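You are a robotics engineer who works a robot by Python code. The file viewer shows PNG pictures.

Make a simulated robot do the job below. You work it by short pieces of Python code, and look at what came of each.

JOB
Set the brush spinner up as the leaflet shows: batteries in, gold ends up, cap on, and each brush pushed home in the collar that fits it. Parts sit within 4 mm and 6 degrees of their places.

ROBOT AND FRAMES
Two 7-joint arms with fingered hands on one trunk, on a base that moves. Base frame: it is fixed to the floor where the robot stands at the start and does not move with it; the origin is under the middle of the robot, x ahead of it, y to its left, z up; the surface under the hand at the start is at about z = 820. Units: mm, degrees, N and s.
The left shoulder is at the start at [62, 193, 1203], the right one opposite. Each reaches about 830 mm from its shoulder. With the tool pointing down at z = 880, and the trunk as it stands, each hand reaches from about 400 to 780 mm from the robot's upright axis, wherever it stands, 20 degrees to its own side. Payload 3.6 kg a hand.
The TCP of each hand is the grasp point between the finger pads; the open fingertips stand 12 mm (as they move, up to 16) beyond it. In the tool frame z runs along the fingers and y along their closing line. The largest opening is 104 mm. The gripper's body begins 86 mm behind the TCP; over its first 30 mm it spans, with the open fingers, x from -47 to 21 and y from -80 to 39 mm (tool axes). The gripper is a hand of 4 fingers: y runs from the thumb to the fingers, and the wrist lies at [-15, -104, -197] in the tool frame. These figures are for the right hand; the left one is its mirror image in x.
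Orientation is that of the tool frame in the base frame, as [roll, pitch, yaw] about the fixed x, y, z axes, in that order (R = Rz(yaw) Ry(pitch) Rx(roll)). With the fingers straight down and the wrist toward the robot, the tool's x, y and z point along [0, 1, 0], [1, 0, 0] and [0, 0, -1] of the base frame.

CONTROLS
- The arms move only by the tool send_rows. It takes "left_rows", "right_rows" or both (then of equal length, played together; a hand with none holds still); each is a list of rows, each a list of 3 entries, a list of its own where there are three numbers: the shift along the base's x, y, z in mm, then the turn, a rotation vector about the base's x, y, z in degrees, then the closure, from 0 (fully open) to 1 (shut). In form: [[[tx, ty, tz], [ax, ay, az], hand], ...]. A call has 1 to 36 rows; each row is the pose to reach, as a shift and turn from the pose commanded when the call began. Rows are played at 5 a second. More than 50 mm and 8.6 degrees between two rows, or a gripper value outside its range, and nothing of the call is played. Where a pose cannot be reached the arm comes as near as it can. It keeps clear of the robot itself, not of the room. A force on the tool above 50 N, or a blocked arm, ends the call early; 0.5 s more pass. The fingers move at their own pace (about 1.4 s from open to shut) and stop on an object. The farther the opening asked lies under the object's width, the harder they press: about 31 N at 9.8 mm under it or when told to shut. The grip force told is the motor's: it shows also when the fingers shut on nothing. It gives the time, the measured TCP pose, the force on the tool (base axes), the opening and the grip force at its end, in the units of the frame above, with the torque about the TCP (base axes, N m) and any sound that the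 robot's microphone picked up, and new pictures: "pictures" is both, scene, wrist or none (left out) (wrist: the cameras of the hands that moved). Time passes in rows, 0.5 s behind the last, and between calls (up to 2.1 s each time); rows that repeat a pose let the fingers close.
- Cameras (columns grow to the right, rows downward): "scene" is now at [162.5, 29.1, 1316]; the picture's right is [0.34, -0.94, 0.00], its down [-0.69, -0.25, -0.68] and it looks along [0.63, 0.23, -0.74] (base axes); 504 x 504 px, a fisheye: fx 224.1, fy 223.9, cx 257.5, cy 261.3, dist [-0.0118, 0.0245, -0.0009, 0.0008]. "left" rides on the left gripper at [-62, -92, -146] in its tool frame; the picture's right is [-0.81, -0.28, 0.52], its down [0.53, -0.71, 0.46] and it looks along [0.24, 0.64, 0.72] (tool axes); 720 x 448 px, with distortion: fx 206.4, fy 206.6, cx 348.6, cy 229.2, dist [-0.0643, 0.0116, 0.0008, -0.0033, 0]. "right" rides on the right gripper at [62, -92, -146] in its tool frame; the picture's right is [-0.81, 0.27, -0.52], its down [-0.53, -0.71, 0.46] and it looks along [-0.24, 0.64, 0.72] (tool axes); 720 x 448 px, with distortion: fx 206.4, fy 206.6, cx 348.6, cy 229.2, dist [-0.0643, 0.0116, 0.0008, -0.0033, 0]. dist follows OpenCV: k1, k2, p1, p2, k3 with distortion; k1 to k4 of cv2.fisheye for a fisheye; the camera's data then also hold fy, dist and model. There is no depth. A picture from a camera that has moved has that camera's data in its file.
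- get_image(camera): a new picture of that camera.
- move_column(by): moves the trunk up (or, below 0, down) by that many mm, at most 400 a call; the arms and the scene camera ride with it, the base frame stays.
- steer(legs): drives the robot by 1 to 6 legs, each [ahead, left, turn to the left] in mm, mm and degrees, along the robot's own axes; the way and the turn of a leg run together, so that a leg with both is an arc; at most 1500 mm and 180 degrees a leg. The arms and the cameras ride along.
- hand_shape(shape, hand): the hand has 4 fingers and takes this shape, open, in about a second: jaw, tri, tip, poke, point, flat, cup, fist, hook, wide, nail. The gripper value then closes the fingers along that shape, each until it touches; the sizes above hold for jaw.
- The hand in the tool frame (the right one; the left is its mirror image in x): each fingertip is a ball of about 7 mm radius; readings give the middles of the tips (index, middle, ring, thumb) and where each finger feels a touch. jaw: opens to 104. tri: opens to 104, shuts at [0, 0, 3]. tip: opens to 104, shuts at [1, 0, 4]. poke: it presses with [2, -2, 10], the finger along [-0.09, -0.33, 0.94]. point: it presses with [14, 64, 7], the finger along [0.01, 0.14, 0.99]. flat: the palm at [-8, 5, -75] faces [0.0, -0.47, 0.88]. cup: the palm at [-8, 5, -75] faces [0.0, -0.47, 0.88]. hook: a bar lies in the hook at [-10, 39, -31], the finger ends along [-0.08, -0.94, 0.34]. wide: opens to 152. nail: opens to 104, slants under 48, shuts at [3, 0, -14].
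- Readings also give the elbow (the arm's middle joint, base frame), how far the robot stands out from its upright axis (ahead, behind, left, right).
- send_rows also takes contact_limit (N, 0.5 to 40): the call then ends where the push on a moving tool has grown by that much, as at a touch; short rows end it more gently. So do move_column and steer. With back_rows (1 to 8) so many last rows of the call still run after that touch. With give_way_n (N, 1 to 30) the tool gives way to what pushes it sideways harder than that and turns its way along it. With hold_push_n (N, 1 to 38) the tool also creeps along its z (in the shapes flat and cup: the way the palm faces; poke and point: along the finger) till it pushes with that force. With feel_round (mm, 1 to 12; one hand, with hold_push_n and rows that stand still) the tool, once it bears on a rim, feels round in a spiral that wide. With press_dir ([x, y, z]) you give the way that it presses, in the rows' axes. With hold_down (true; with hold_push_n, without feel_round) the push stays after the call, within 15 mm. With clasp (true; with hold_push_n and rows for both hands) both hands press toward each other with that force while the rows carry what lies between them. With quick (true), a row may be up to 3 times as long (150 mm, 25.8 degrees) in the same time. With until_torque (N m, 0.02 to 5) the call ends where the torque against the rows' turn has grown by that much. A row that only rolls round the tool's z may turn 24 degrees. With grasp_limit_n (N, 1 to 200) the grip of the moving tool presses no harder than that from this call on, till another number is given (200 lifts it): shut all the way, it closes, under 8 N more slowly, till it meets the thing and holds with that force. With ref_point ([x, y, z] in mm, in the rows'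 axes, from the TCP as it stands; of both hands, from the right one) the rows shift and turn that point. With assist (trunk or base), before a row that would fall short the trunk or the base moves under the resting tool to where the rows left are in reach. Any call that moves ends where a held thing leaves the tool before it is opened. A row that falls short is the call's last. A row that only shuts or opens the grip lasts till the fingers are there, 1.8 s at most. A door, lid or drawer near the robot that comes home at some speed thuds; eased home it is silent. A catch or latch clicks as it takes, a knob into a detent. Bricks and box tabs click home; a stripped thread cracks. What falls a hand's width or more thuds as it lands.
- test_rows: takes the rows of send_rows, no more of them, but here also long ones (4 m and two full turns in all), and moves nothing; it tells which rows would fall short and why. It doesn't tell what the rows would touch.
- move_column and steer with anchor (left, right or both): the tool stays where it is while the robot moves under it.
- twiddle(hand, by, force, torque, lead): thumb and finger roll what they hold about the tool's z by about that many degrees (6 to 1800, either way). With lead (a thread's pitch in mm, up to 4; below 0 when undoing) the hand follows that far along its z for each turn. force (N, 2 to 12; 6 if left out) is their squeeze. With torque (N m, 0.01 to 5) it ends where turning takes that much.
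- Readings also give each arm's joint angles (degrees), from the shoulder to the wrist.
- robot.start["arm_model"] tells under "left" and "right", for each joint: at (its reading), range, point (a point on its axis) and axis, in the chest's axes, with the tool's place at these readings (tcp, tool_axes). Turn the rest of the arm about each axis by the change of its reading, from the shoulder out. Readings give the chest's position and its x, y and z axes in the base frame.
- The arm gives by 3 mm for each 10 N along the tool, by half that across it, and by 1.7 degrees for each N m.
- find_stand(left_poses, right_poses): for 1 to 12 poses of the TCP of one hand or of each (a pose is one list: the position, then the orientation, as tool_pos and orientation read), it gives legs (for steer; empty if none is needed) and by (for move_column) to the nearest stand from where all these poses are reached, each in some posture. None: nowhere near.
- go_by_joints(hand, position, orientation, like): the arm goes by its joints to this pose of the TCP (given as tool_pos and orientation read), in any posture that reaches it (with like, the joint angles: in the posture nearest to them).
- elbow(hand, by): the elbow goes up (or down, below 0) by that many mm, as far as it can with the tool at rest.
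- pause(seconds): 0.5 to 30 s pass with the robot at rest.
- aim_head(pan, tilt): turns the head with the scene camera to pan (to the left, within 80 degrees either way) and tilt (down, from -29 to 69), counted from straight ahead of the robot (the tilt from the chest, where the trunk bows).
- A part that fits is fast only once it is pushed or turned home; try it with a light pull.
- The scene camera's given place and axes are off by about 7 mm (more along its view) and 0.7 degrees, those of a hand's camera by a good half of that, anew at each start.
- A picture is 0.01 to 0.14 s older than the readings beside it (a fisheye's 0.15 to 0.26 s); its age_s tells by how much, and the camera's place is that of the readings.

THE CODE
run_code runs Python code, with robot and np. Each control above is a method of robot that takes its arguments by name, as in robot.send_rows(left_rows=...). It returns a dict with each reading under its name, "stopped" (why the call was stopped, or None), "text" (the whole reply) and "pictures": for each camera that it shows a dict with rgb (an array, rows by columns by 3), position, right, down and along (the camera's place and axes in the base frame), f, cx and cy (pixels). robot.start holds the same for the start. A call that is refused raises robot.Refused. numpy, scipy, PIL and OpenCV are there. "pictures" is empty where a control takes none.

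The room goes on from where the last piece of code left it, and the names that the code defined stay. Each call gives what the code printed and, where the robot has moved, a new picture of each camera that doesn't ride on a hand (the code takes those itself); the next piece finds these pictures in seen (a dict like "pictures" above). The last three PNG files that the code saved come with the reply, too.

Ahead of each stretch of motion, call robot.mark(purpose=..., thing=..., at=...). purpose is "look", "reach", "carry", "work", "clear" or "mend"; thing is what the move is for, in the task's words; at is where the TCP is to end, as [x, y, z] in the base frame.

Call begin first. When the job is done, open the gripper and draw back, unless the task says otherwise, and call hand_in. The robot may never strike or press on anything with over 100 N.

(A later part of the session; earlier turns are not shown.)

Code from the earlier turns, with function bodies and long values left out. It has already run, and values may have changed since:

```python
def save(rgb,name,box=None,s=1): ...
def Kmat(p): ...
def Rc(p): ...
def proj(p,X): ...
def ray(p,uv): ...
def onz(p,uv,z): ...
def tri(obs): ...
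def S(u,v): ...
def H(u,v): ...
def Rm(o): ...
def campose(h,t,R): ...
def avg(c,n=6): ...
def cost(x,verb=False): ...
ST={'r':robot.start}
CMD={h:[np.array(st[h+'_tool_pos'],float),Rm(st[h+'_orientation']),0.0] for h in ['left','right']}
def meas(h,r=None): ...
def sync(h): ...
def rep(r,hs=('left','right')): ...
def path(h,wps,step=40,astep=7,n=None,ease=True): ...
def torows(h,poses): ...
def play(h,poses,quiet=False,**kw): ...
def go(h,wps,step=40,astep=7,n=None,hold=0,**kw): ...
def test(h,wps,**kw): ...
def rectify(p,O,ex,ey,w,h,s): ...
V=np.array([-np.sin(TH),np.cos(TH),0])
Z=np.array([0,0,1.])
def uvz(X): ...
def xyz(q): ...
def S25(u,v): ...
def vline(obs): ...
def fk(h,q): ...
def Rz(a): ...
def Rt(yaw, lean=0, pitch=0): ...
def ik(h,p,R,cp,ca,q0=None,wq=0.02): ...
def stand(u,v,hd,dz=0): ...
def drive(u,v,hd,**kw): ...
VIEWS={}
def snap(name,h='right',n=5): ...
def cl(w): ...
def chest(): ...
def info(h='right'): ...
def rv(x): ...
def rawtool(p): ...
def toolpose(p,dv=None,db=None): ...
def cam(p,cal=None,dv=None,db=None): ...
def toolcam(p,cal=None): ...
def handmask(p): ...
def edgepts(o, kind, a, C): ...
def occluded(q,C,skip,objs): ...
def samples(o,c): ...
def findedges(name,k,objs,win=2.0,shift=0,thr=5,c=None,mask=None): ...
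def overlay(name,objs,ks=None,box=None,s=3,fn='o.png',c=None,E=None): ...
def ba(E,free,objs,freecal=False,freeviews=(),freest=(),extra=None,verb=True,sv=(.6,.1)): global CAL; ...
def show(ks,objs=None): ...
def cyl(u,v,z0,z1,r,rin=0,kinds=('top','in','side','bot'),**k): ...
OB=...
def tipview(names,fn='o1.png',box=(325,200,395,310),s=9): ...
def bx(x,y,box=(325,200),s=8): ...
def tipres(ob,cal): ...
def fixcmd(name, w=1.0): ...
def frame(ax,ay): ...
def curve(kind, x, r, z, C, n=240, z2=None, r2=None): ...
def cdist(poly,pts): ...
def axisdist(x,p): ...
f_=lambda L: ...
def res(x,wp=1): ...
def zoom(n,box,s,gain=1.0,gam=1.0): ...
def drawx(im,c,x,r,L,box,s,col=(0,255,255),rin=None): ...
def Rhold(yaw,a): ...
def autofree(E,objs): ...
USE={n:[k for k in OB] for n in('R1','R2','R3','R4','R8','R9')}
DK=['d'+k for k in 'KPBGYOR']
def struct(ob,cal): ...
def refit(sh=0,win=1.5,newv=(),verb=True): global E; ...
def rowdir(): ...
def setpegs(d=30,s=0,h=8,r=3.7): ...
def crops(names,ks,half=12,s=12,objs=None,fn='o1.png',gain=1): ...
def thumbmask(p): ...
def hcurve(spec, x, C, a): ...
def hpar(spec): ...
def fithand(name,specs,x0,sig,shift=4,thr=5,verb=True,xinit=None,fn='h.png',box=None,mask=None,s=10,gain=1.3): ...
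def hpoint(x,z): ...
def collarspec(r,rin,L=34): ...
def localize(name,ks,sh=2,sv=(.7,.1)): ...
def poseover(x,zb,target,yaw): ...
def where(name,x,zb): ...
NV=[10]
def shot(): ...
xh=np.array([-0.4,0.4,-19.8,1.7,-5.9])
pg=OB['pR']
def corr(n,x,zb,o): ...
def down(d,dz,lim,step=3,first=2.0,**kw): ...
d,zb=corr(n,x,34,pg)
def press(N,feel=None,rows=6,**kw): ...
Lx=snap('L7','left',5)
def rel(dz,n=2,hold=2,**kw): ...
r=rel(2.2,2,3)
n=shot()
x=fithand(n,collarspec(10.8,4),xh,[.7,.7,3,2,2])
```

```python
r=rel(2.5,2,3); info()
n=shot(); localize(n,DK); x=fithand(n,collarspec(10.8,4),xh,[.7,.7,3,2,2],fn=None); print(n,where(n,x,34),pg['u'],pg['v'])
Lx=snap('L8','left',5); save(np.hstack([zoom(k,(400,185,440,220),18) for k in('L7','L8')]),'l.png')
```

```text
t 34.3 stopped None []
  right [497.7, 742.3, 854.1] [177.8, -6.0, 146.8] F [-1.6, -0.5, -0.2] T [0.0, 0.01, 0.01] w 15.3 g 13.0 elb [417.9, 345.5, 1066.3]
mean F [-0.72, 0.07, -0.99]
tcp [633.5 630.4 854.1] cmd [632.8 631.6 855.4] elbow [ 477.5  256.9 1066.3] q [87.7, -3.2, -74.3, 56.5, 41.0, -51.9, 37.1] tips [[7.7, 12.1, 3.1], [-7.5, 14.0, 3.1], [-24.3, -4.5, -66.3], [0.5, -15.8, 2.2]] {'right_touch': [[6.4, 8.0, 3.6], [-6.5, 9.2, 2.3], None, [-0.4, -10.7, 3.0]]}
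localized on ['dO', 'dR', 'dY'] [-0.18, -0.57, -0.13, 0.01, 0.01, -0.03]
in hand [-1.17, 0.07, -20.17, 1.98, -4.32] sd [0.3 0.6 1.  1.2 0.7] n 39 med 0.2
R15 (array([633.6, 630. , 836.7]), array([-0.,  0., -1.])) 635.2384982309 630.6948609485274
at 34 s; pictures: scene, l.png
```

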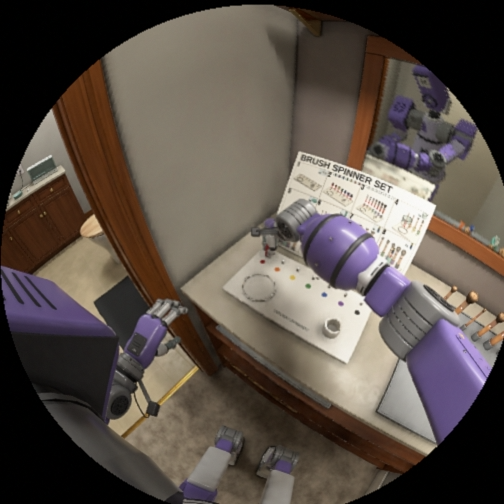

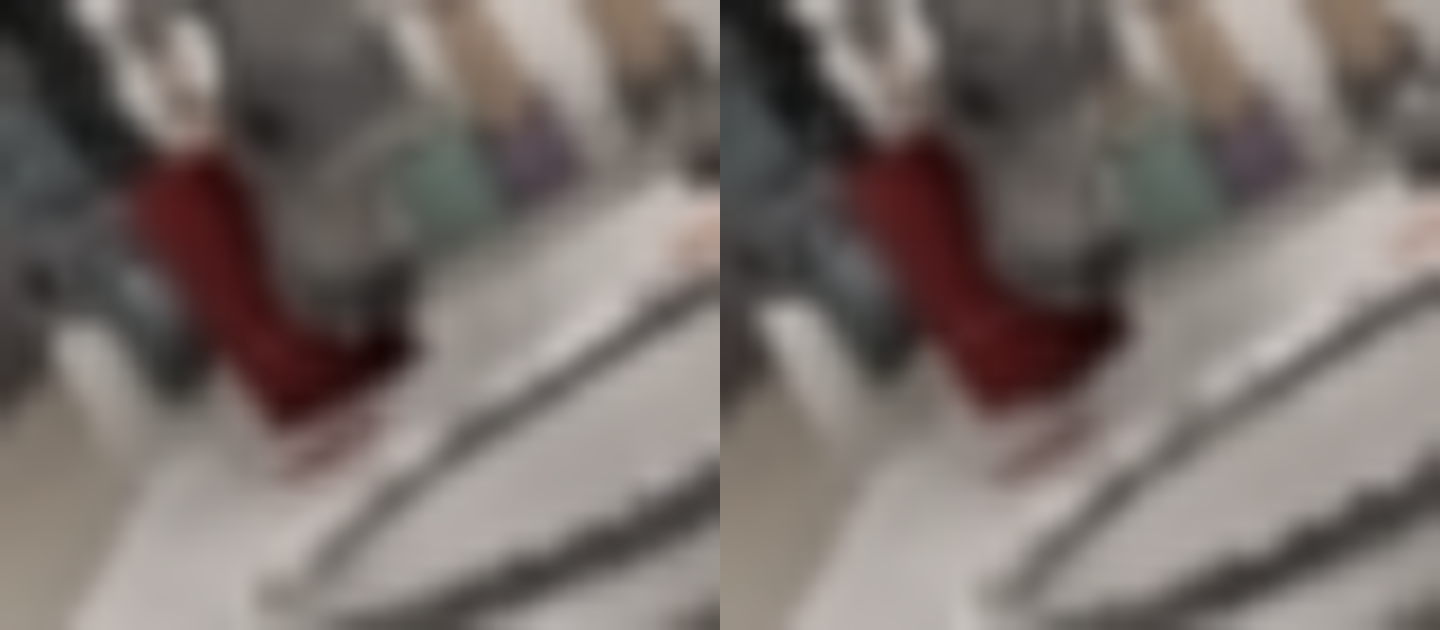

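```python
r=press(15,None,7); info()
n=shot(); localize(n,DK); x=fithand(n,collarspec(10.8,4),xh,[.7,.7,3,2,2],fn=None); print(n,where(n,x,34),pg['u'],pg['v'])
Lx=snap('L9','left',5); save(np.hstack([zoom(k,(400,185,440,220),18) for k in('L7','L9')]),'l.png')
```

```text
t 35.9 stopped None []
  right [495.9, 742.5, 848.5] [177.6, -6.2, 146.9] F [-1.9, -4.2, 14.4] T [-0.02, 0.02, 0.03] w 16.4 g 17.7 elb [414.6, 349.2, 1067.8]
[] [-1.71, -2.56, 10.78]
tcp [631.8 630.9 848.5] cmd [631.8 630.9 848.5] elbow [ 475.   261.2 1067.8] q [87.1, -3.8, -74.2, 55.2, 40.7, -50.6, 36.6] tips [[8.3, 10.9, 2.9], [-8.8, 12.3, 2.1], [-24.3, -4.5, -66.3], [0.5, -15.8, 2.2]] {'right_touch': [[4.6, 6.6, 2.7], [-7.6, 8.9, 2.3], None, [0.2, -11.3, 1.9]]}
localized on ['dO', 'dR', 'dY'] [0.4, 0.62, -0.61, 0.03, 0.0, -0.02]
in hand [-2.07, 0.01, -22.34, 2.62, -6.08] sd [0.3 0.6 1.  1.5 0.7] n 35 med 0.21
R16 (array([634. , 630.5, 833.4]), array([-0., -0., -1.])) 635.2384982309 630.6948609485274
at 36 s; pictures: scene, l.png
```

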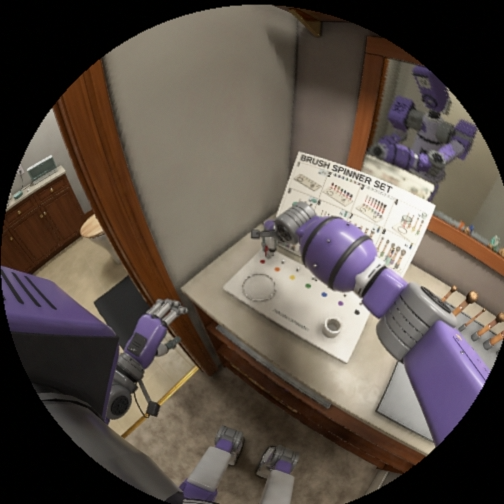

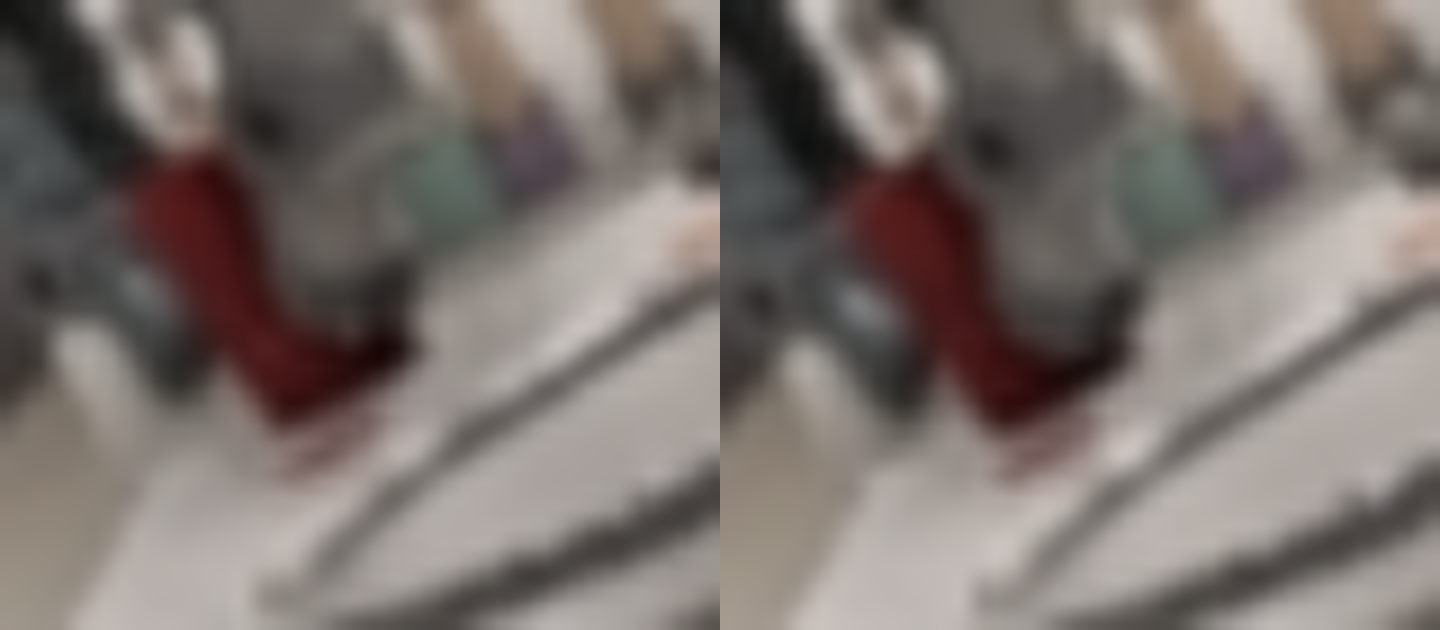

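```python
def struct(ob,cal):
    D=np.array([[ob[k]['u'],ob[k]['v'],ob[k]['z1']] for k in DK]); d=np.diff(D,axis=0)
    zs=np.array([ob[k]['z1'] for k in('yellow','purple','black')])
    return np.r_[tipres(ob,cal),d[:,2]/.05,(np.hypot(d[:,0],d[:,1])-50)/.08,(zs-zs.mean())/.3,(ob['b1']['v']-ob['b7']['v']-360)/.5,(D[:,2].mean()-833.6)/.4]
for k in ('orange','blue','green'): OB[k].update(z0=830,z1=864)
USE['R11']=['dO','dR','dY']; USE['R13']=['dO','dR','dY']
pegs={k:OB.pop(k) for k in list(OB) if k[0]=='p' and len(k)==2}
refit(); refit(); 
for k in DK: OB[k]['z0']=OB[k]['z1']
setpegs(30,0,10,4)
show(['orange','blue','green','yellow','purple','black','sock','pR','pO']); print({n:VIEWS[n]['dv'].round(2).tolist() for n in USE})
for n in ('R11','R13','R14'):
    localize(n,DK); x=fithand(n,collarspec(10.8,4),xh,[.7,.7,3,2,2],fn=None); print(n,where(n,x,34))
o=OB['orange']
t0_=CMD['right'][0].copy()
wp=[(t0_+Z*50,None,None),(xyz([585,430,925]),Rt(35),None),(xyz([515,130,915]),Rt(20),None),(xyz([o['u'],o['v']-3,890]),Rt(15),cl(40))]
print(test('right',wp+[(xyz([o['u'],o['v'],853]),None,None)]))
```

```text
n 2847 med|res| 0.13 cal [0.29, -5.04, -3.18, 0.24, -0.04, -0.04]
n 2849 med|res| 0.13 cal [0.31, -5.21, -3.16, 0.2, -0.04, -0.05]
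orange {'u': 471.4, 'v': -4.8, 'z0': 830.0, 'z1': 864.0, 'r': 10.7, 'rin': 4.8}
blue {'u': 448.3, 'v': -71.2, 'z0': 830.0, 'z1': 864.0, 'r': 11.7, 'rin': 8.6}
green {'u': 470.3, 'v': -233.5, 'z0': 830.0, 'z1': 864.0, 'r': 11.1, 'rin': 6.8}
yellow {'u': 728.2, 'v': 144.3, 'z0': 829.5, 'z1': 863.7, 'r': 10.8, 'rin': 5.6}
purple {'u': 584.3, 'v': -14.0, 'z0': 829.4, 'z1': 863.7, 'r': 13.1, 'rin': 9.8}
black {'u': 684.3, 'v': -250.1, 'z0': 829.8, 'z1': 863.7, 'r': 14.5, 'rin': 13.0}
sock {'u': 530.4, 'v': 365.3, 'z0': 831.0, 'z1': 860.4, 'r': 22.3, 'rin': 16.5}
pR {'u': 633.0, 'v': 630.4, 'z0': 833.4, 'z1': 843.4, 'r': 4.0, 'rin': 0.0}
pO {'u': 635.4, 'v': 580.4, 'z0': 833.4, 'z1': 843.4, 'r': 4.0, 'rin': 0.0}
{'R1': [0.02, -0.02, -0.01, -0.06, -0.01, 0.01], 'R2': [-0.04, 0.4, 0.38, 0.05, 0.0, 0.05], 'R3': [-0.36, -0.23, 0.12, -0.01, 0.04, -0.02], 'R4': [0.14, 0.18, -0.23, 0.0, -0.03, -0.03], 'R8': [0.26, -0.34, 0.19, -0.04, 0.02, -0.0], 'R9': [-0.13, 0.16, -0.19, 0.03, 0.0, 0.03], 'R10': [-0.13, -0.07, 0.09, 0.01, 0.01, -0.02], 'R11': [0.38, -0.06, 0.13, 0.01, 0.0, -0.02], 'R13': [-0.14, -0.02, -0.09, -0.0, 0.0, 0.02]}
localized on ['dO', 'dR', 'dY'] [0.37, -0.06, 0.12, 0.01, 0.0, -0.02]
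in hand [-0.6, 0.29, -19.46, 2.26, -6.6] sd [0.2 0.6 1.  1.1 0.7] n 43 med 0.12
R11 (array([634.7, 630.2, 847. ]), array([ 0., -0., -1.]))
localized on ['dO', 'dR', 'dY'] [-0.15, -0.01, -0.08, -0.01, 0.0, 0.01]
in hand [-1.27, 0.07, -20.47, 1.8, -6.4] sd [0.3 0.6 1.  1.3 0.7] n 40 med 0.18
R13 (array([633.5, 630.4, 834.4]), array([ 0., -0., -1.]))
localized on ['dO', 'dR', 'dY'] [-0.21, 0.72, 0.04, 0.02, 0.01, -0.04]
in hand [-1.17, 0.13, -19.82, 2.31, -5.78] sd [0.3 0.6 1.  1.3 0.7] n 41 med 0.15
R14 (array([633.5, 630.7, 834.2]), array([-0., -0., -1.]))
right hand would fall short: row 14, 15, 16, 17, 18, 19, 20, 21, 22 (row 14: joint 4 at its end (1 is at the shoulder); short by 12.0 mm and 1.0 degrees; another posture of the arm reaches the last pose; with assist the robot looks for a place from which the rows are in reach)
right fingertips at the last pose, as now bent (base frame): [[470.0, 100.0, 842.0], [479.0, 85.0, 843.0], [471.0, 64.0, 911.0], [449.0, 81.0, 843.0]]
at 36 s; pictures: scene
```

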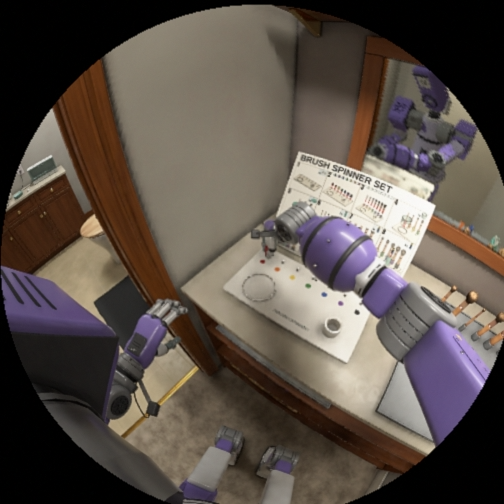

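```python
cp,ca=chest(); print('shoulder',uvz(cp+ca@[20,-192.6,0]))
def wd(q,R): return np.linalg.norm(xyz(q)+R@[-15,-104,-197]-(cp+ca@[20,-192.6,0])).round()
for yw in (0,15,30,45): print(yw,wd([471,-5,890],Rt(yw)),wd([471,-5,856],Rt(yw)),wd([448,-71,890],Rt(yw)),wd([530,365,1020],Rt(yw)))
for yw in (15,30):
    wp=[(t0_+Z*50,None,None),(xyz([615,430,925]),Rt(38),None),(xyz([570,150,910]),Rt(30),None),(xyz([o['u']+25,o['v']+15,895]),Rt(yw),cl(40)),(xyz([o['u'],o['v'],885]),Rt(yw),cl(40))]
    print(test('right',wp+[(xyz([o['u'],o['v'],856]),None,None)]))
```

```text
shoulder [ 223.5  125.7 1203.2]
0 235.0 254.0 270.0 303.0
15 257.0 274.0 294.0 289.0
30 281.0 297.0 320.0 284.0
45 306.0 321.0 344.0 289.0
every row is in reach
right fingertips at the last pose, as now bent (base frame): [[470.0, 100.0, 845.0], [479.0, 85.0, 846.0], [471.0, 64.0, 914.0], [449.0, 81.0, 846.0]]
every row is in reach
right fingertips at the last pose, as now bent (base frame): [[467.0, 101.0, 845.0], [480.0, 90.0, 846.0], [477.0, 67.0, 914.0], [452.0, 77.0, 846.0]]
at 36 s; pictures: scene
```

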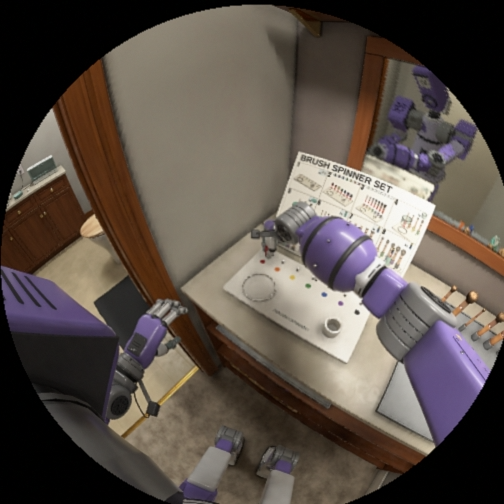

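```python
def release(w,wp,up=2.0,step=40,**kw):
    p0,R,c_=CMD['right']; first=[(p0+Z*up,R,c_),(p0+Z*up,R,cl(w))] if up else [(p0,R,cl(w))]
    old=CMD['right']; CMD['right']=list(first[-1]); ps=path('right',wp,step); CMD['right']=old
    return play('right',first+ps,**kw)
robot.mark(purpose='clear',thing='red collar',at=list(t0_+Z*50))
r=release(36,[(t0_+Z*45,None,None)],step=25)
n=shot(); 
OB['red'].update(u=OB['pR']['u'],v=OB['pR']['v'],z0=833.4,z1=867.6,r=10.8,rin=4.2); localize(n,DK); fixcmd(n)
_=overlay(n,OB,DK+['red','pO'],box=(230,220,400,380),s=6,fn='o1.png')
robot.mark(purpose='reach',thing='orange collar',at=list(xyz([o['u'],o['v'],856])))
wp=[(xyz([615,430,925]),Rt(38),None),(xyz([570,150,912]),Rt(30),None),(xyz([o['u']+25,o['v']+15,898]),Rt(25),cl(40)),(xyz([o['u'],o['v'],890]),Rt(25),cl(40))]
r=go('right',wp,step=45); info(); n=shot()
_=overlay(n,OB,s=2,fn='o2.png')
```

```text
t 38.5 stopped None []
  right [497.4, 743.0, 885.5] [177.9, -6.1, 146.7] F [0.4, -0.1, 0.2] T [-0.02, 0.05, 0.0] w 35.7 g 0.1 elb [433.3, 340.1, 1097.5]
localized on ['dO', 'dR', 'dY'] [-0.07, 0.4, 0.32, -0.0, 0.0, -0.0]
offset [ 1.6 -0.1 -7.6] [-0.33, 0.15, -0.2]
t 42.4 stopped None []
  right [461.4, 89.0, 889.5] [179.7, 0.3, 126.5] F [0.2, -0.2, 0.2] T [-0.06, -0.01, -0.01] w 38.6 g 0.0 elb [233.9, -130.7, 1284.0]
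tcp [469.9  -3.1 889.5] cmd [471.4  -4.8 890. ] elbow [ 203.8 -174.  1284. ] q [79.2, 121.7, -99.8, 137.7, 35.9, -15.8, 44.5] tips [[8.3, 27.2, 4.1], [-9.2, 27.7, 4.3], [-24.7, -6.8, -56.7], [-0.3, -27.9, 2.6]] {}
at 42 s; pictures: scene, o1.png, o2.png
```

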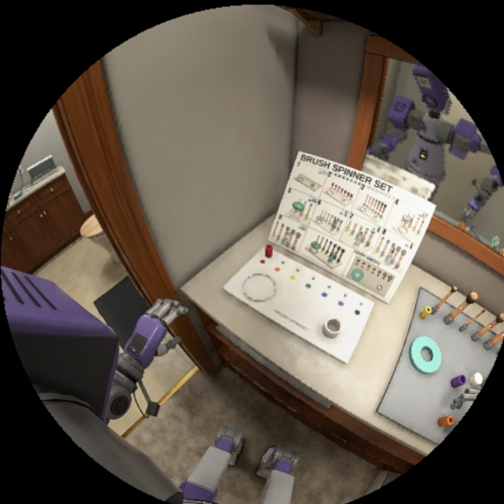

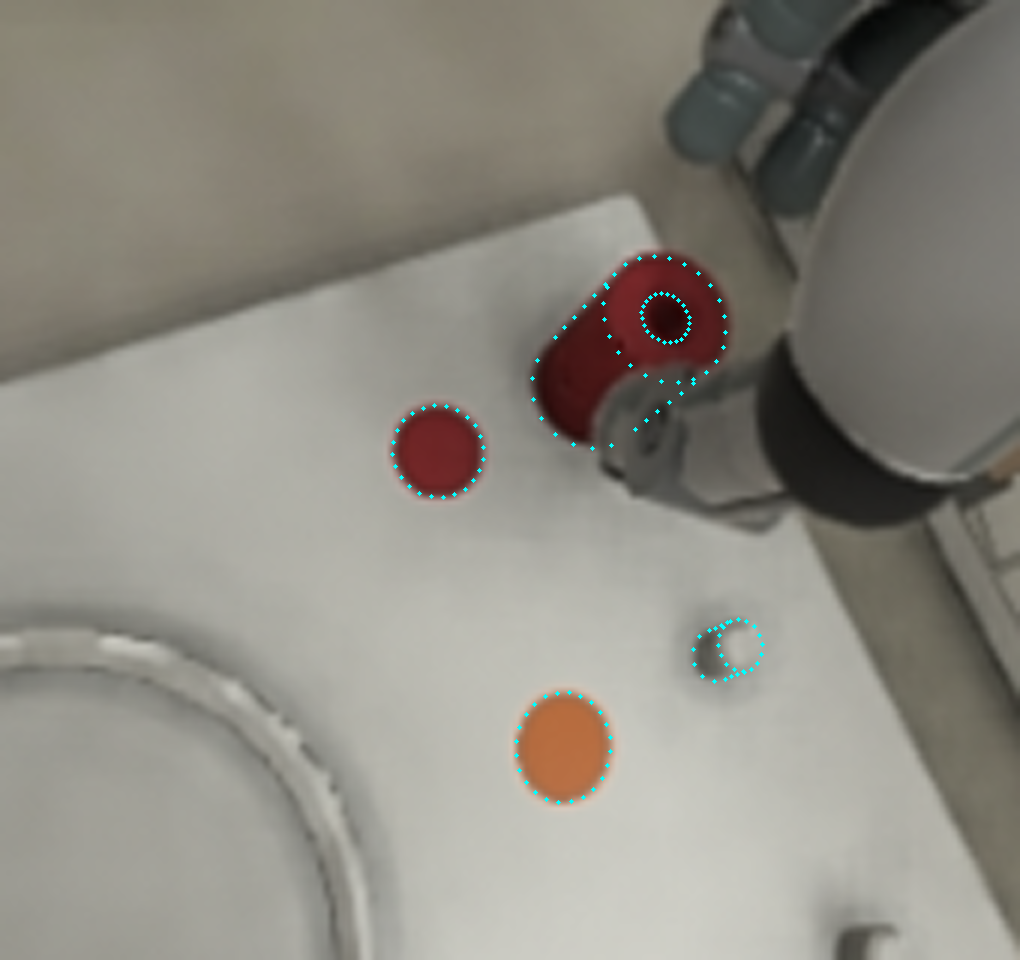

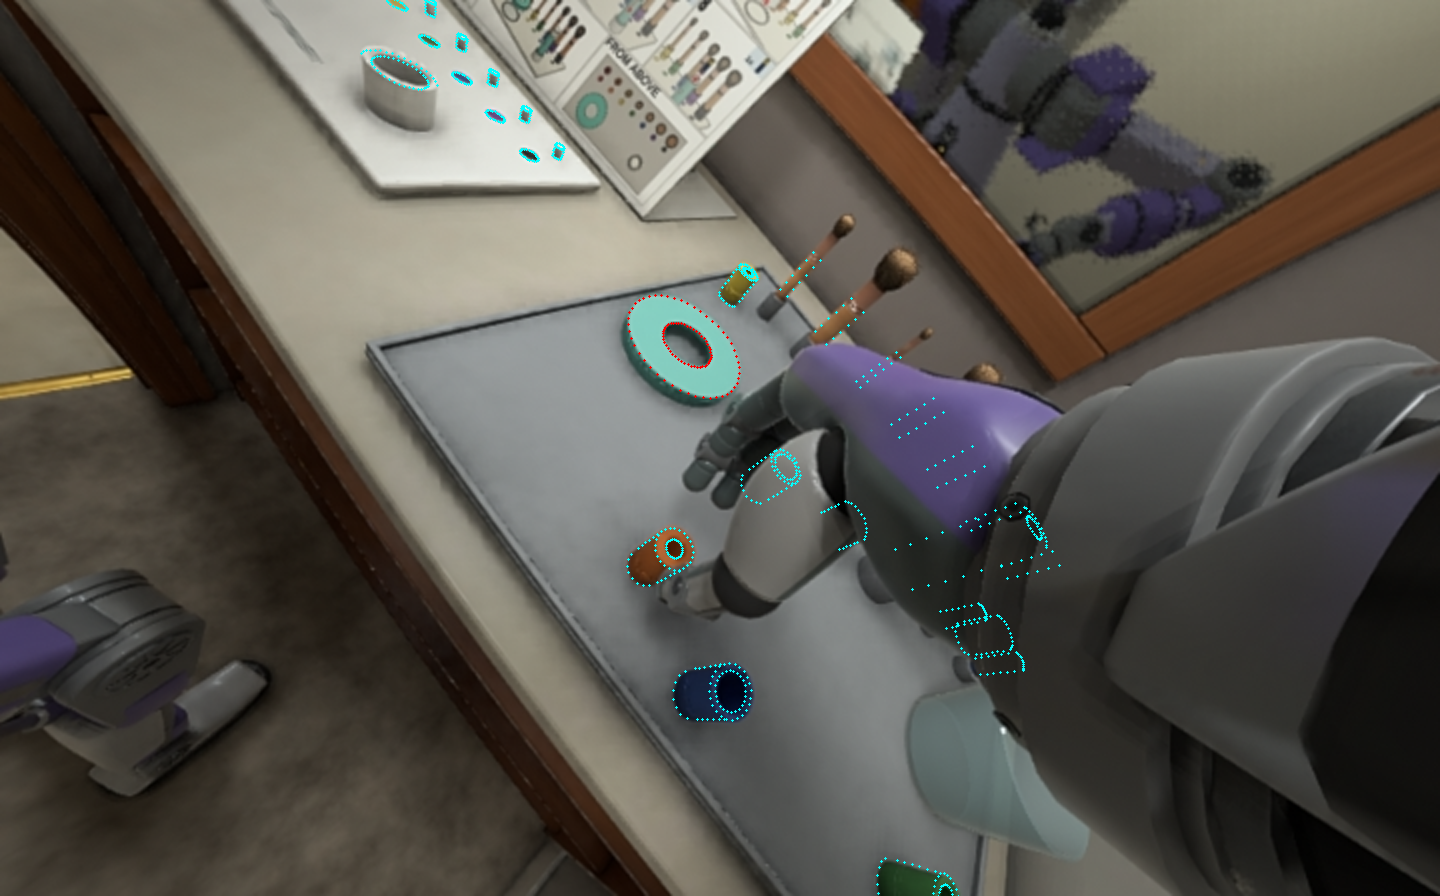

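```python
def locate(n,k,sh=2):
    ob={k:dict(OB[k])}; allo=dict(OB); allo[k]=ob[k]
    for s_ in (sh,0):
        E_=findedges(n,k,allo,1.5,s_); ba(E_,{k:['u','v']},allo,verb=False)
    o=allo[k]; print('located',k,round(o['u'],1),round(o['v'],1),'was',round(OB[k]['u'],1),round(OB[k]['v'],1),'n',sum(len(e[3]) for e in E_)); return o
def grasp(n,o,z,w,force=18,off=(-.5,.3),step=20):
    fixcmd(n); R=CMD['right'][1]; t=xyz([o['u'],o['v'],z])-R@[off[0],off[1],0]
    mid=t.copy(); mid[2]=(z+CMD['right'][0][2])/2
    ps=path('right',[(mid,None,None),(t,None,None)],step)
    ps+=[ps[-1],(t,R,cl(w))]
    r=play('right',ps,grasp_limit_n=force); info(); return r
n='R%d'%NV[0]; o=locate(n,'orange')
r=grasp(n,o,856.5,6)
n=shot(); xh=fithand(n,collarspec(10.8,4.8),[-.5,.3,-14,0,0],[.7,.7,8,4,4],shift=5)
```

```text
located orange 471.6 -4.6 was 471.4 -4.8 n 56
offset [-1.1  1.9  0.6] [-0.06, -0.32, 0.09]
t 44.8 stopped None []
  right [464.2, 86.7, 855.3] [179.9, 0.2, 126.4] F [0.1, -0.6, -1.4] T [-0.01, 0.01, 0.02] w 13.4 g 12.6 elb [236.7, -139.9, 1250.0]
tcp [472.2  -5.9 855.3] cmd [471.1  -4.3 856.5] elbow [ 204.7 -183.6 1250. ] q [87.6, 117.6, -110.8, 133.7, 28.4, -16.4, 47.5] tips [[9.5, 14.4, 3.8], [-9.0, 12.3, 3.6], [-25.1, -6.6, -60.6], [-1.5, -15.2, 3.0]] {'right_touch': [[7.1, 9.9, 3.6], [-6.4, 7.9, 4.8], None, [0.4, -10.4, 2.6]]}
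in hand [1.12, 0.67, -12.37, 1.49, -2.18] sd [0.3 0.6 1.  1.1 0.7] n 48 med 0.22
at 45 s; pictures: scene, h.png
```

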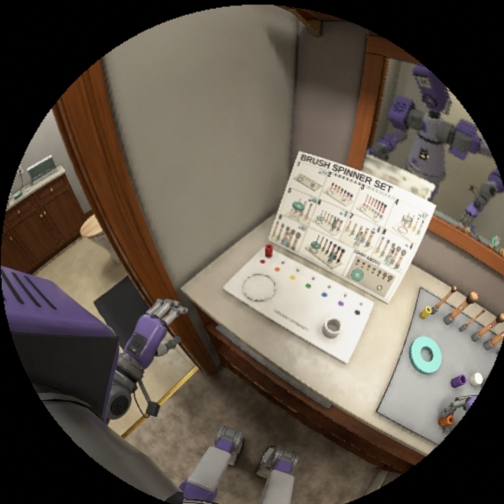

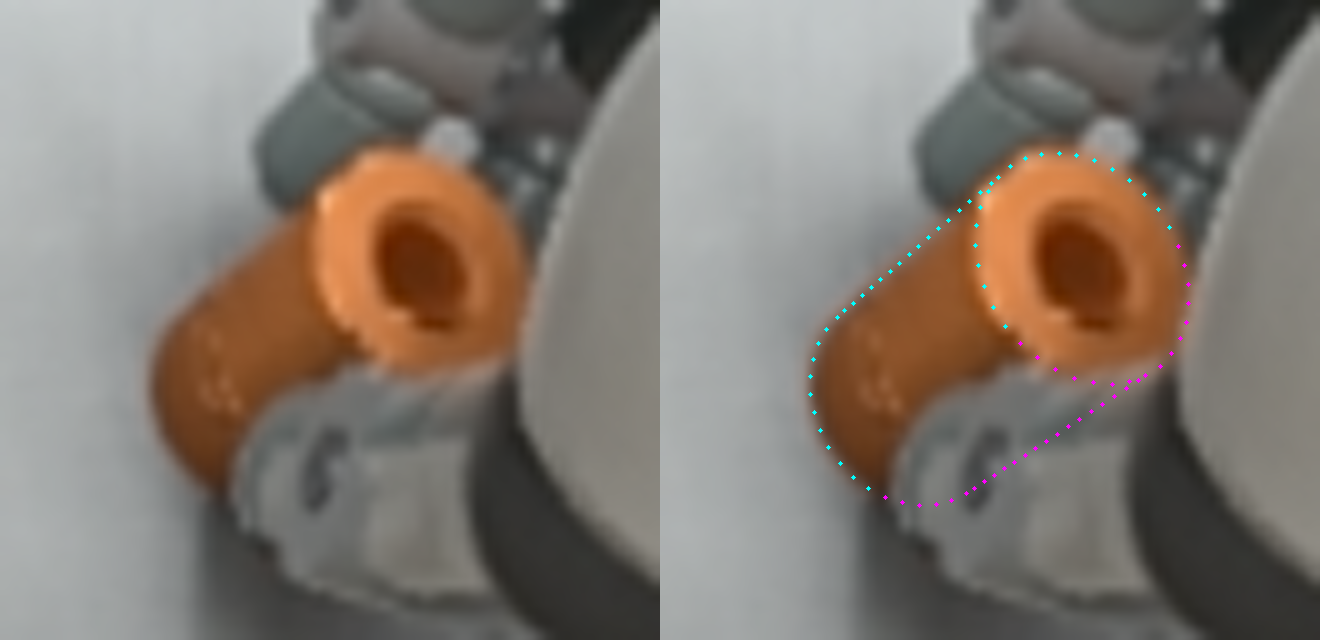

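```python
def carry(x,zb,tgt,zh,yaw,via,step=45):
    t,R=poseover(x,zb,[tgt['u'],tgt['v'],zh],yaw)
    wp=via+[(t+Z*22-V*22,R,None),(t,R,None)]
    tx=test('right',wp,step=step)
    if not tx.startswith('every'): print(tx); return None
    r=go('right',wp,step=step); info(); return r
def check(spec,x,zb,tgt,lm=DK,sig=(.7,.7,4,3,3),**kw):
    n=shot(); localize(n,lm); x0=np.array(x); x0[:2]=[-.3,.3]; x=fithand(n,spec,x0,list(sig),xinit=x,**kw); w,a=where(n,x,zb)
    print(n,'foot',w,'off',np.round([w[0]-tgt['u'],w[1]-tgt['v']],2).tolist(),'tilt',np.round(np.degrees(a[:2]),1).tolist()); return n,x
pg=OB['pO']; robot.mark(purpose='carry',thing='orange collar',at=list(xyz([pg['u'],pg['v'],858])))
t0_=CMD['right'][0].copy()
r=carry(xh,34,pg,850,40,[(t0_+Z*28,None,None),(xyz([505,20,900]),None,None),(xyz([575,150,912]),Rt(30),None),(xyz([620,430,912]),Rt(38),None)])
n,xh=check(collarspec(10.8,4.8),xh,34,pg)
```

```text
t 48.8 stopped None []
  right [508.3, 691.9, 873.9] [178.7, -2.0, 141.2] F [-0.2, -0.2, 0.2] T [0.02, 0.01, 0.01] w 12.0 g 17.9 elb [451.0, 303.3, 1085.9]
tcp [634.  578.9 873.9] cmd [635.6 579.  875.1] elbow [ 501.7  209.  1085.9] q [92.1, 6.7, -81.2, 73.3, 39.1, -60.7, 51.1] tips [[8.6, 13.8, 5.7], [-9.0, 12.3, 3.6], [-25.4, -4.2, -66.3], [0.8, -13.6, 3.2]] {'right_touch': [[5.7, 10.8, 4.1], [-6.8, 9.2, 4.3], None, [0.7, -10.0, 3.7]]}
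localized on ['dB', 'dG', 'dO', 'dR', 'dY'] [0.86, 0.09, -0.22, 0.0, -0.01, 0.03]
in hand [0.88, 0.67, -13.15, 2.18, -0.32] sd [0.3 0.6 1.  1.4 0.7] n 41 med 0.21
R20 foot [635.4 579.8 849.3] off [0.07, -0.59] tilt [-1.8, 0.8]
at 49 s; pictures: scene, h.png
```

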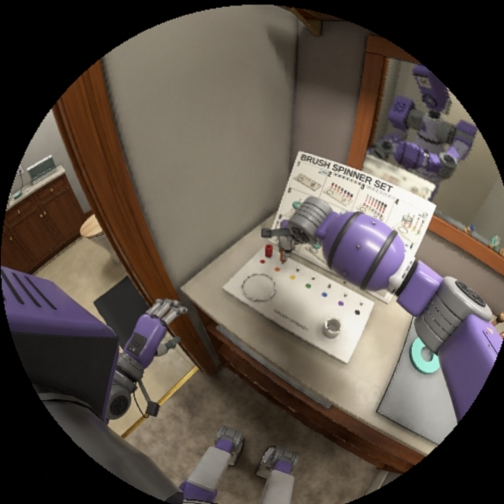

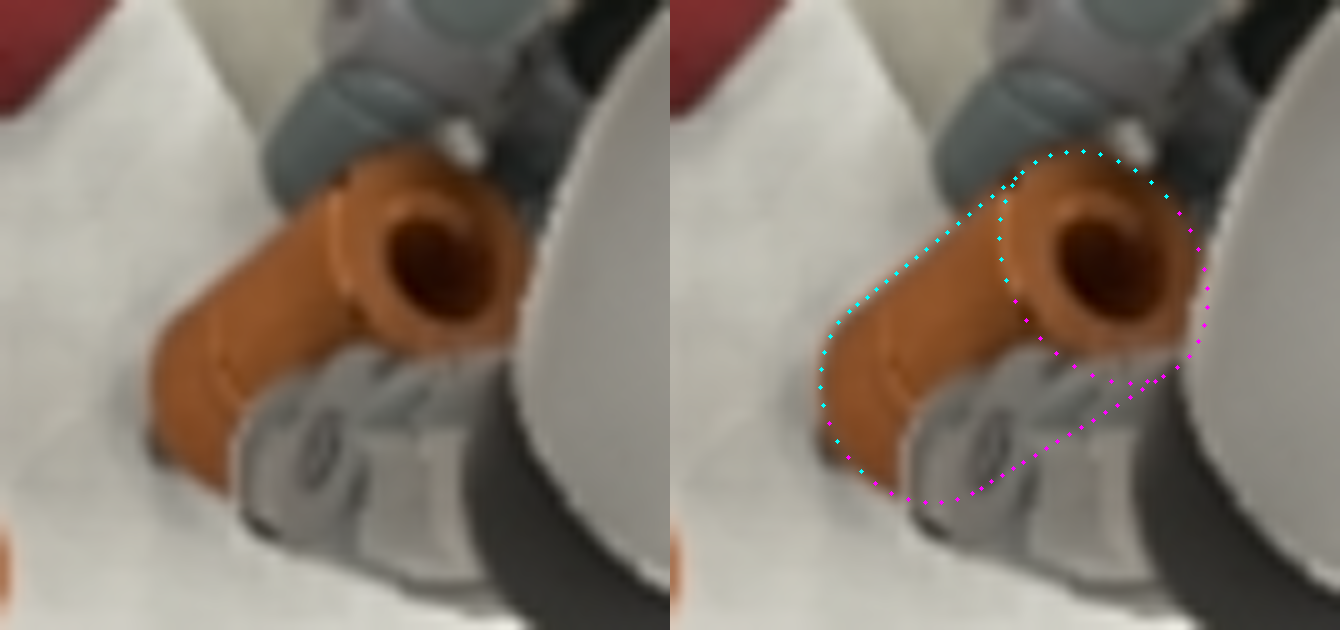

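```python
def align(n,x,zb,tgt,yaw,wt=1.0):
    # pose that stands the held part upright over the target, at the present height
    fixcmd(n); w,_=where(n,x,zb); t,R=poseover(x,zb,[tgt['u'],tgt['v'],w[2]],yaw); return t,R,w[2]
def lower(t,R,dz,lim,step=3,first=2.0,**kw):
    c_=CMD['right'][2]; zs=np.r_[first,np.arange(first+step,dz-.5,step),dz]
    return play('right',[(t-Z*z,R,c_) for z in zs],contact_limit=lim,**kw)
t,R,zf=align(n,xh,34,pg,40)
r=lower(t,R,zf-833.4+4,6); info()
n,xh=check(collarspec(10.8,4.8),xh,34,pg)
```

```text
offset [ 0.6 -0.7 -1.5] [-0.2, 0.02, -0.1]
t 50.9 stopped stopped in row 7 (right hand): the force on the tool changed by as much as was asked; the commanded pose now lies on the row's line, as far along as the tool got []
  right [508.7, 691.5, 858.8] [177.7, -0.6, 141.3] F [-0.4, -0.3, 0.8] T [0.01, -0.03, -0.01] w 12.0 g 18.4 elb [451.1, 305.0, 1074.2]
tcp [634.3 578.4 858.8] cmd [634.3 578.4 858.8] elbow [ 502.1  210.7 1074.2] q [90.6, 6.0, -82.1, 72.7, 35.6, -60.0, 52.3] tips [[8.6, 13.8, 5.7], [-9.0, 12.3, 3.6], [-25.4, -4.2, -66.3], [-0.1, -14.8, 2.8]] {'right_touch': [[6.0, 11.1, 4.0], [-5.6, 8.5, 5.6], None, [0.1, -9.7, 2.8]]}
localized on ['dB', 'dG', 'dO', 'dR', 'dY'] [0.93, 0.67, 0.03, 0.02, -0.0, -0.01]
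in hand [0.78, 0.7, -13.2, 2.68, -0.06] sd [0.3 0.6 0.9 1.2 0.7] n 45 med 0.14
R21 foot [634.8 579.9 835. ] off [-0.56, -0.48] tilt [-0.7, 0.2]
at 51 s; pictures: scene, h.png
```

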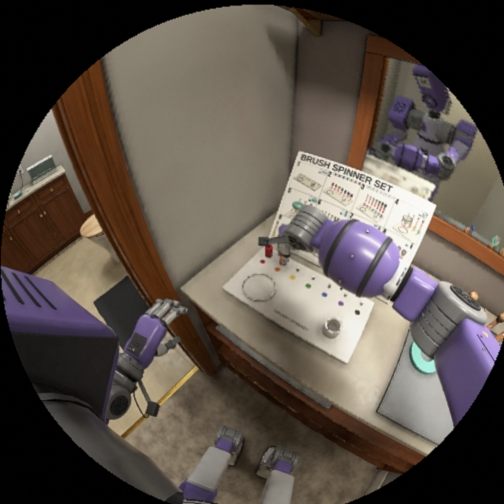

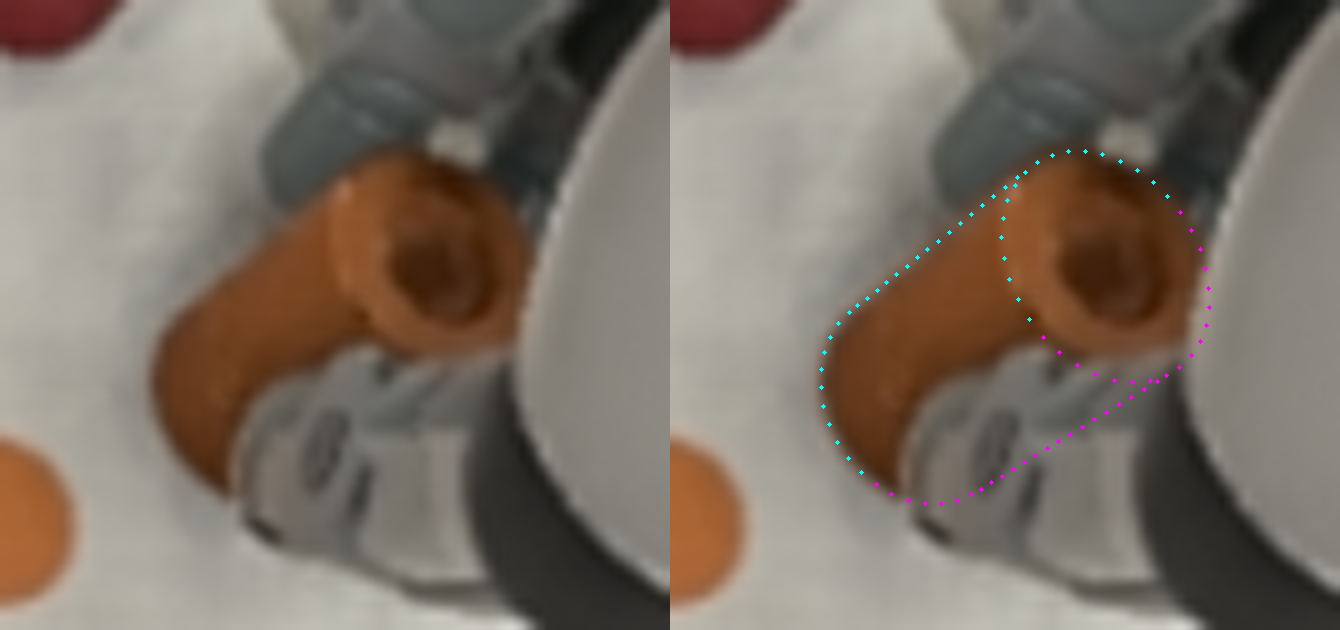

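```python
def placed(k,pk):
    OB[k].update(u=OB[pk]['u'],v=OB[pk]['v'],z0=833.6,z1=867.8)
fixcmd(n); o=OB['yellow']; placed('orange','pO')
t0_=CMD['right'][0].copy(); Ry=Rt(50,-15)
robot.mark(purpose='clear',thing='orange collar',at=list(t0_+Z*35))
r=release(36,[(t0_+Z*32,None,None)],up=0,step=25)
n=shot(); localize(n,DK); _=overlay(n,OB,DK+['red','orange','pY'],box=(230,200,400,380),s=5,fn='o1.png')
robot.mark(purpose='reach',thing='yellow collar',at=list(xyz([o['u'],o['v'],856])))
wp=[(xyz([630,430,915]),Rt(44,-5),None),(xyz([665,230,912]),Rt(48,-12),None),(xyz([o['u']-2,o['v']+2,893]),Ry,cl(37))]
print(test('right',wp+[(xyz([o['u'],o['v'],856]),None,None)]))
r=go('right',wp,step=45); info(); n=shot()
_=overlay(n,OB,s=2,fn='o2.png')
```

```text
offset [0.6 0.3 0.5] [-0.02, 0.06, -0.09]
t 53.0 stopped None []
  right [508.1, 690.3, 891.6] [177.7, -0.6, 141.4] F [-1.4, 0.6, -0.5] T [0.0, -0.01, 0.02] w 37.3 g 0.1 elb [453.2, 304.4, 1089.2]
localized on ['dB', 'dG', 'dO', 'dR', 'dY'] [0.87, -0.01, -0.44, 0.04, -0.01, -0.05]
every row is in reach
right fingertips at the last pose, as now bent (base frame): [[692.0, 309.0, 849.0], [706.0, 301.0, 854.0], [691.0, 273.0, 916.0], [674.0, 260.0, 852.0]]
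t 55.8 stopped None []
  right [684.7, 284.4, 892.9] [-179.8, 14.9, 151.6] F [0.3, -0.4, -0.1] T [-0.04, 0.04, 0.01] w 38.0 g 0.1 elb [440.9, -20.8, 1151.7]
tcp [727.2 144.7 892.9] cmd [726.2 146.3 893. ] elbow [ 428.3 -106.8 1151.7] q [90.6, 70.2, -80.9, 101.1, 62.3, -41.2, 2.9] tips [[8.6, 26.0, 4.2], [-8.5, 25.1, 4.3], [-25.1, -7.0, -56.4], [0.1, -25.8, 2.9]] {}
at 56 s; pictures: scene, o1.png, o2.png
```

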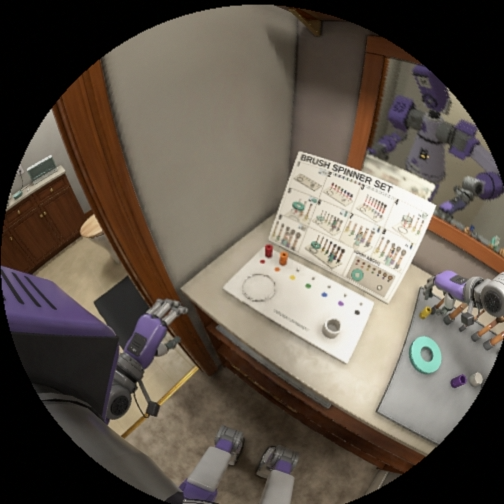

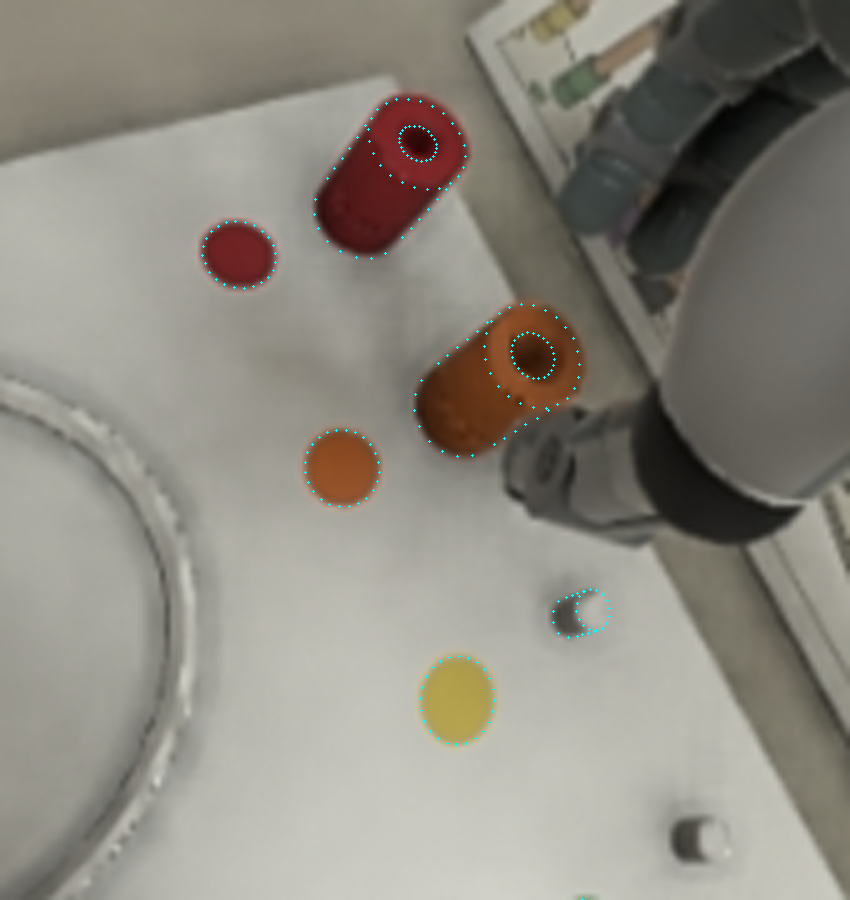

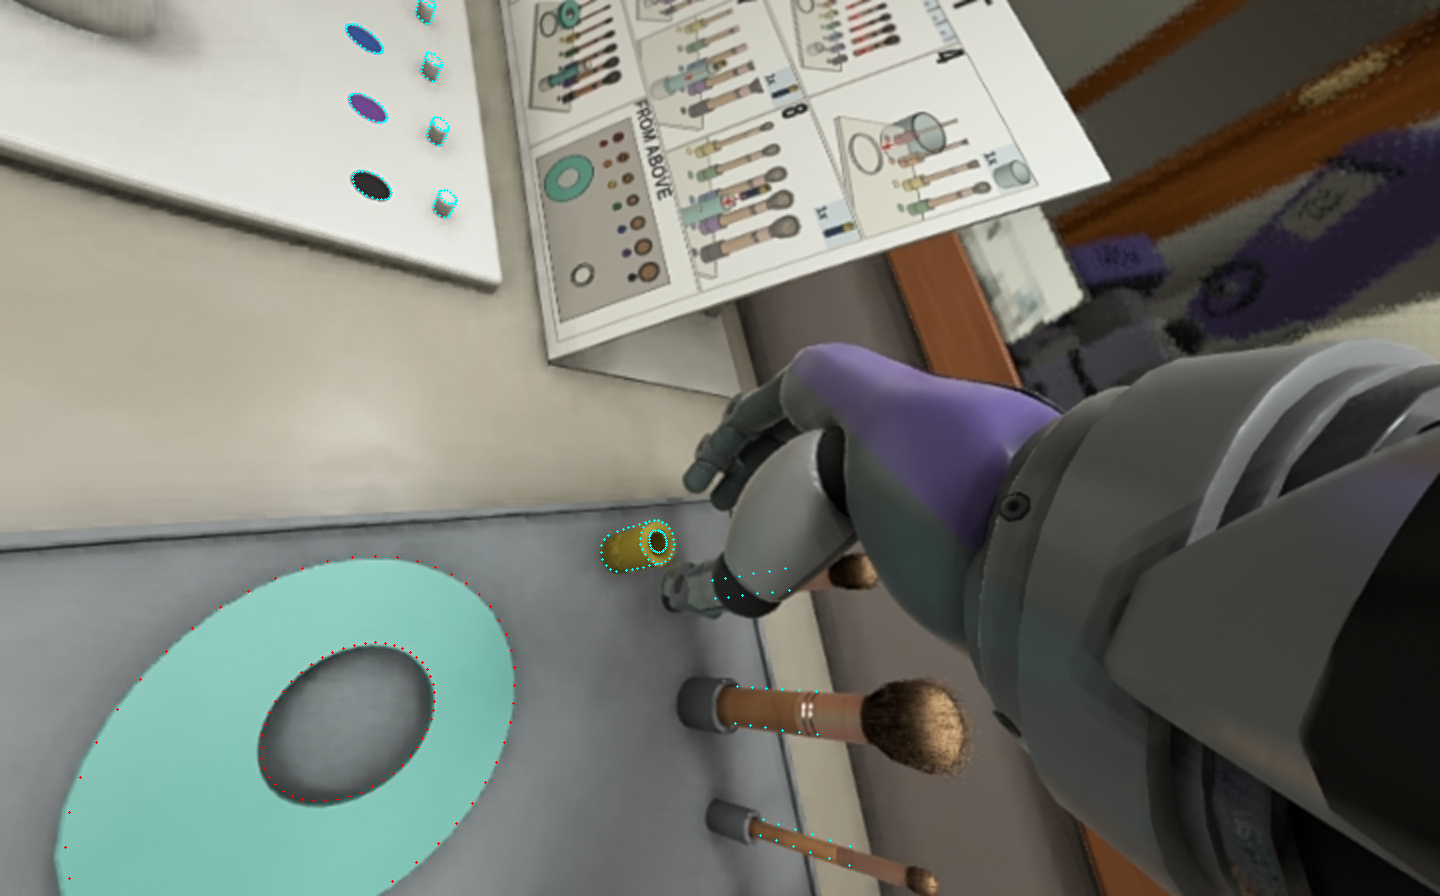

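```python
def grasp(n,o,z,w,force=15,off=(-.3,.3),step=20,careful=False):
    fixcmd(n); R=CMD['right'][1]; d=R@[off[0],off[1],3.5]; d[2]=0; t=xyz([o['u'],o['v'],z])-d
    mid=t.copy(); mid[2]=z+(CMD['right'][0][2]-z)*.6
    ps=path('right',[(mid,None,None),(t,None,None)],step)
    if careful:
        r=play('right',ps,contact_limit=2.5)
        if r['stopped']: info(); return r
        r=play('right',[(t,R,cl(w))],grasp_limit_n=force)
    else: r=play('right',ps+[ps[-1],(t,R,cl(w))],grasp_limit_n=force)
    info(); return r
o=locate(n,'yellow')
r=grasp(n,o,855,6,careful=True,step=12)
n=shot(); xh=fithand(n,collarspec(10.8,5.6),[-.3,.3,-13,0,15],[.7,.7,8,4,4],shift=5)
_=overlay(n,OB,['b1','b2'],s=2,fn='o2.png')
```

```text
located yellow 727.8 143.4 was 728.2 144.3 n 62
offset [ 1.3 -1.6  0.3] [-0.07, 0.24, 0.25]
t 57.7 stopped None []
  right [682.7, 284.2, 853.5] [-179.7, 14.9, 151.7] F [-0.1, 0.2, 0.4] T [0.01, 0.03, 0.0] w 38.0 g 0.1 elb [438.1, -11.7, 1138.3]
t 59.0 stopped None []
  right [682.7, 284.3, 853.5] [-179.7, 14.9, 151.7] F [0.0, 0.1, 0.7] T [-0.01, -0.03, -0.02] w 18.4 g 11.3 elb [438.1, -11.7, 1138.3]
tcp [725.2 145.  853.5] cmd [726.7 143.9 855. ] elbow [ 427.3  -97.3 1138.3] q [86.2, 68.4, -81.8, 98.3, 58.1, -36.7, 4.9] tips [[7.6, 14.5, 4.5], [-8.5, 15.5, 4.6], [-25.4, -6.6, -61.2], [0.0, -15.5, 1.9]] {'right_touch': [[4.3, 10.7, 4.2], [-7.2, 10.9, 2.7], None, [-0.1, -8.9, 2.6]]}
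in hand [0.1, 0.61, -14.96, 3.16, 15.67] sd [0.5 0.5 0.8 1.1 0.8] n 45 med 0.15
at 59 s; pictures: scene, h.png, o2.png
```

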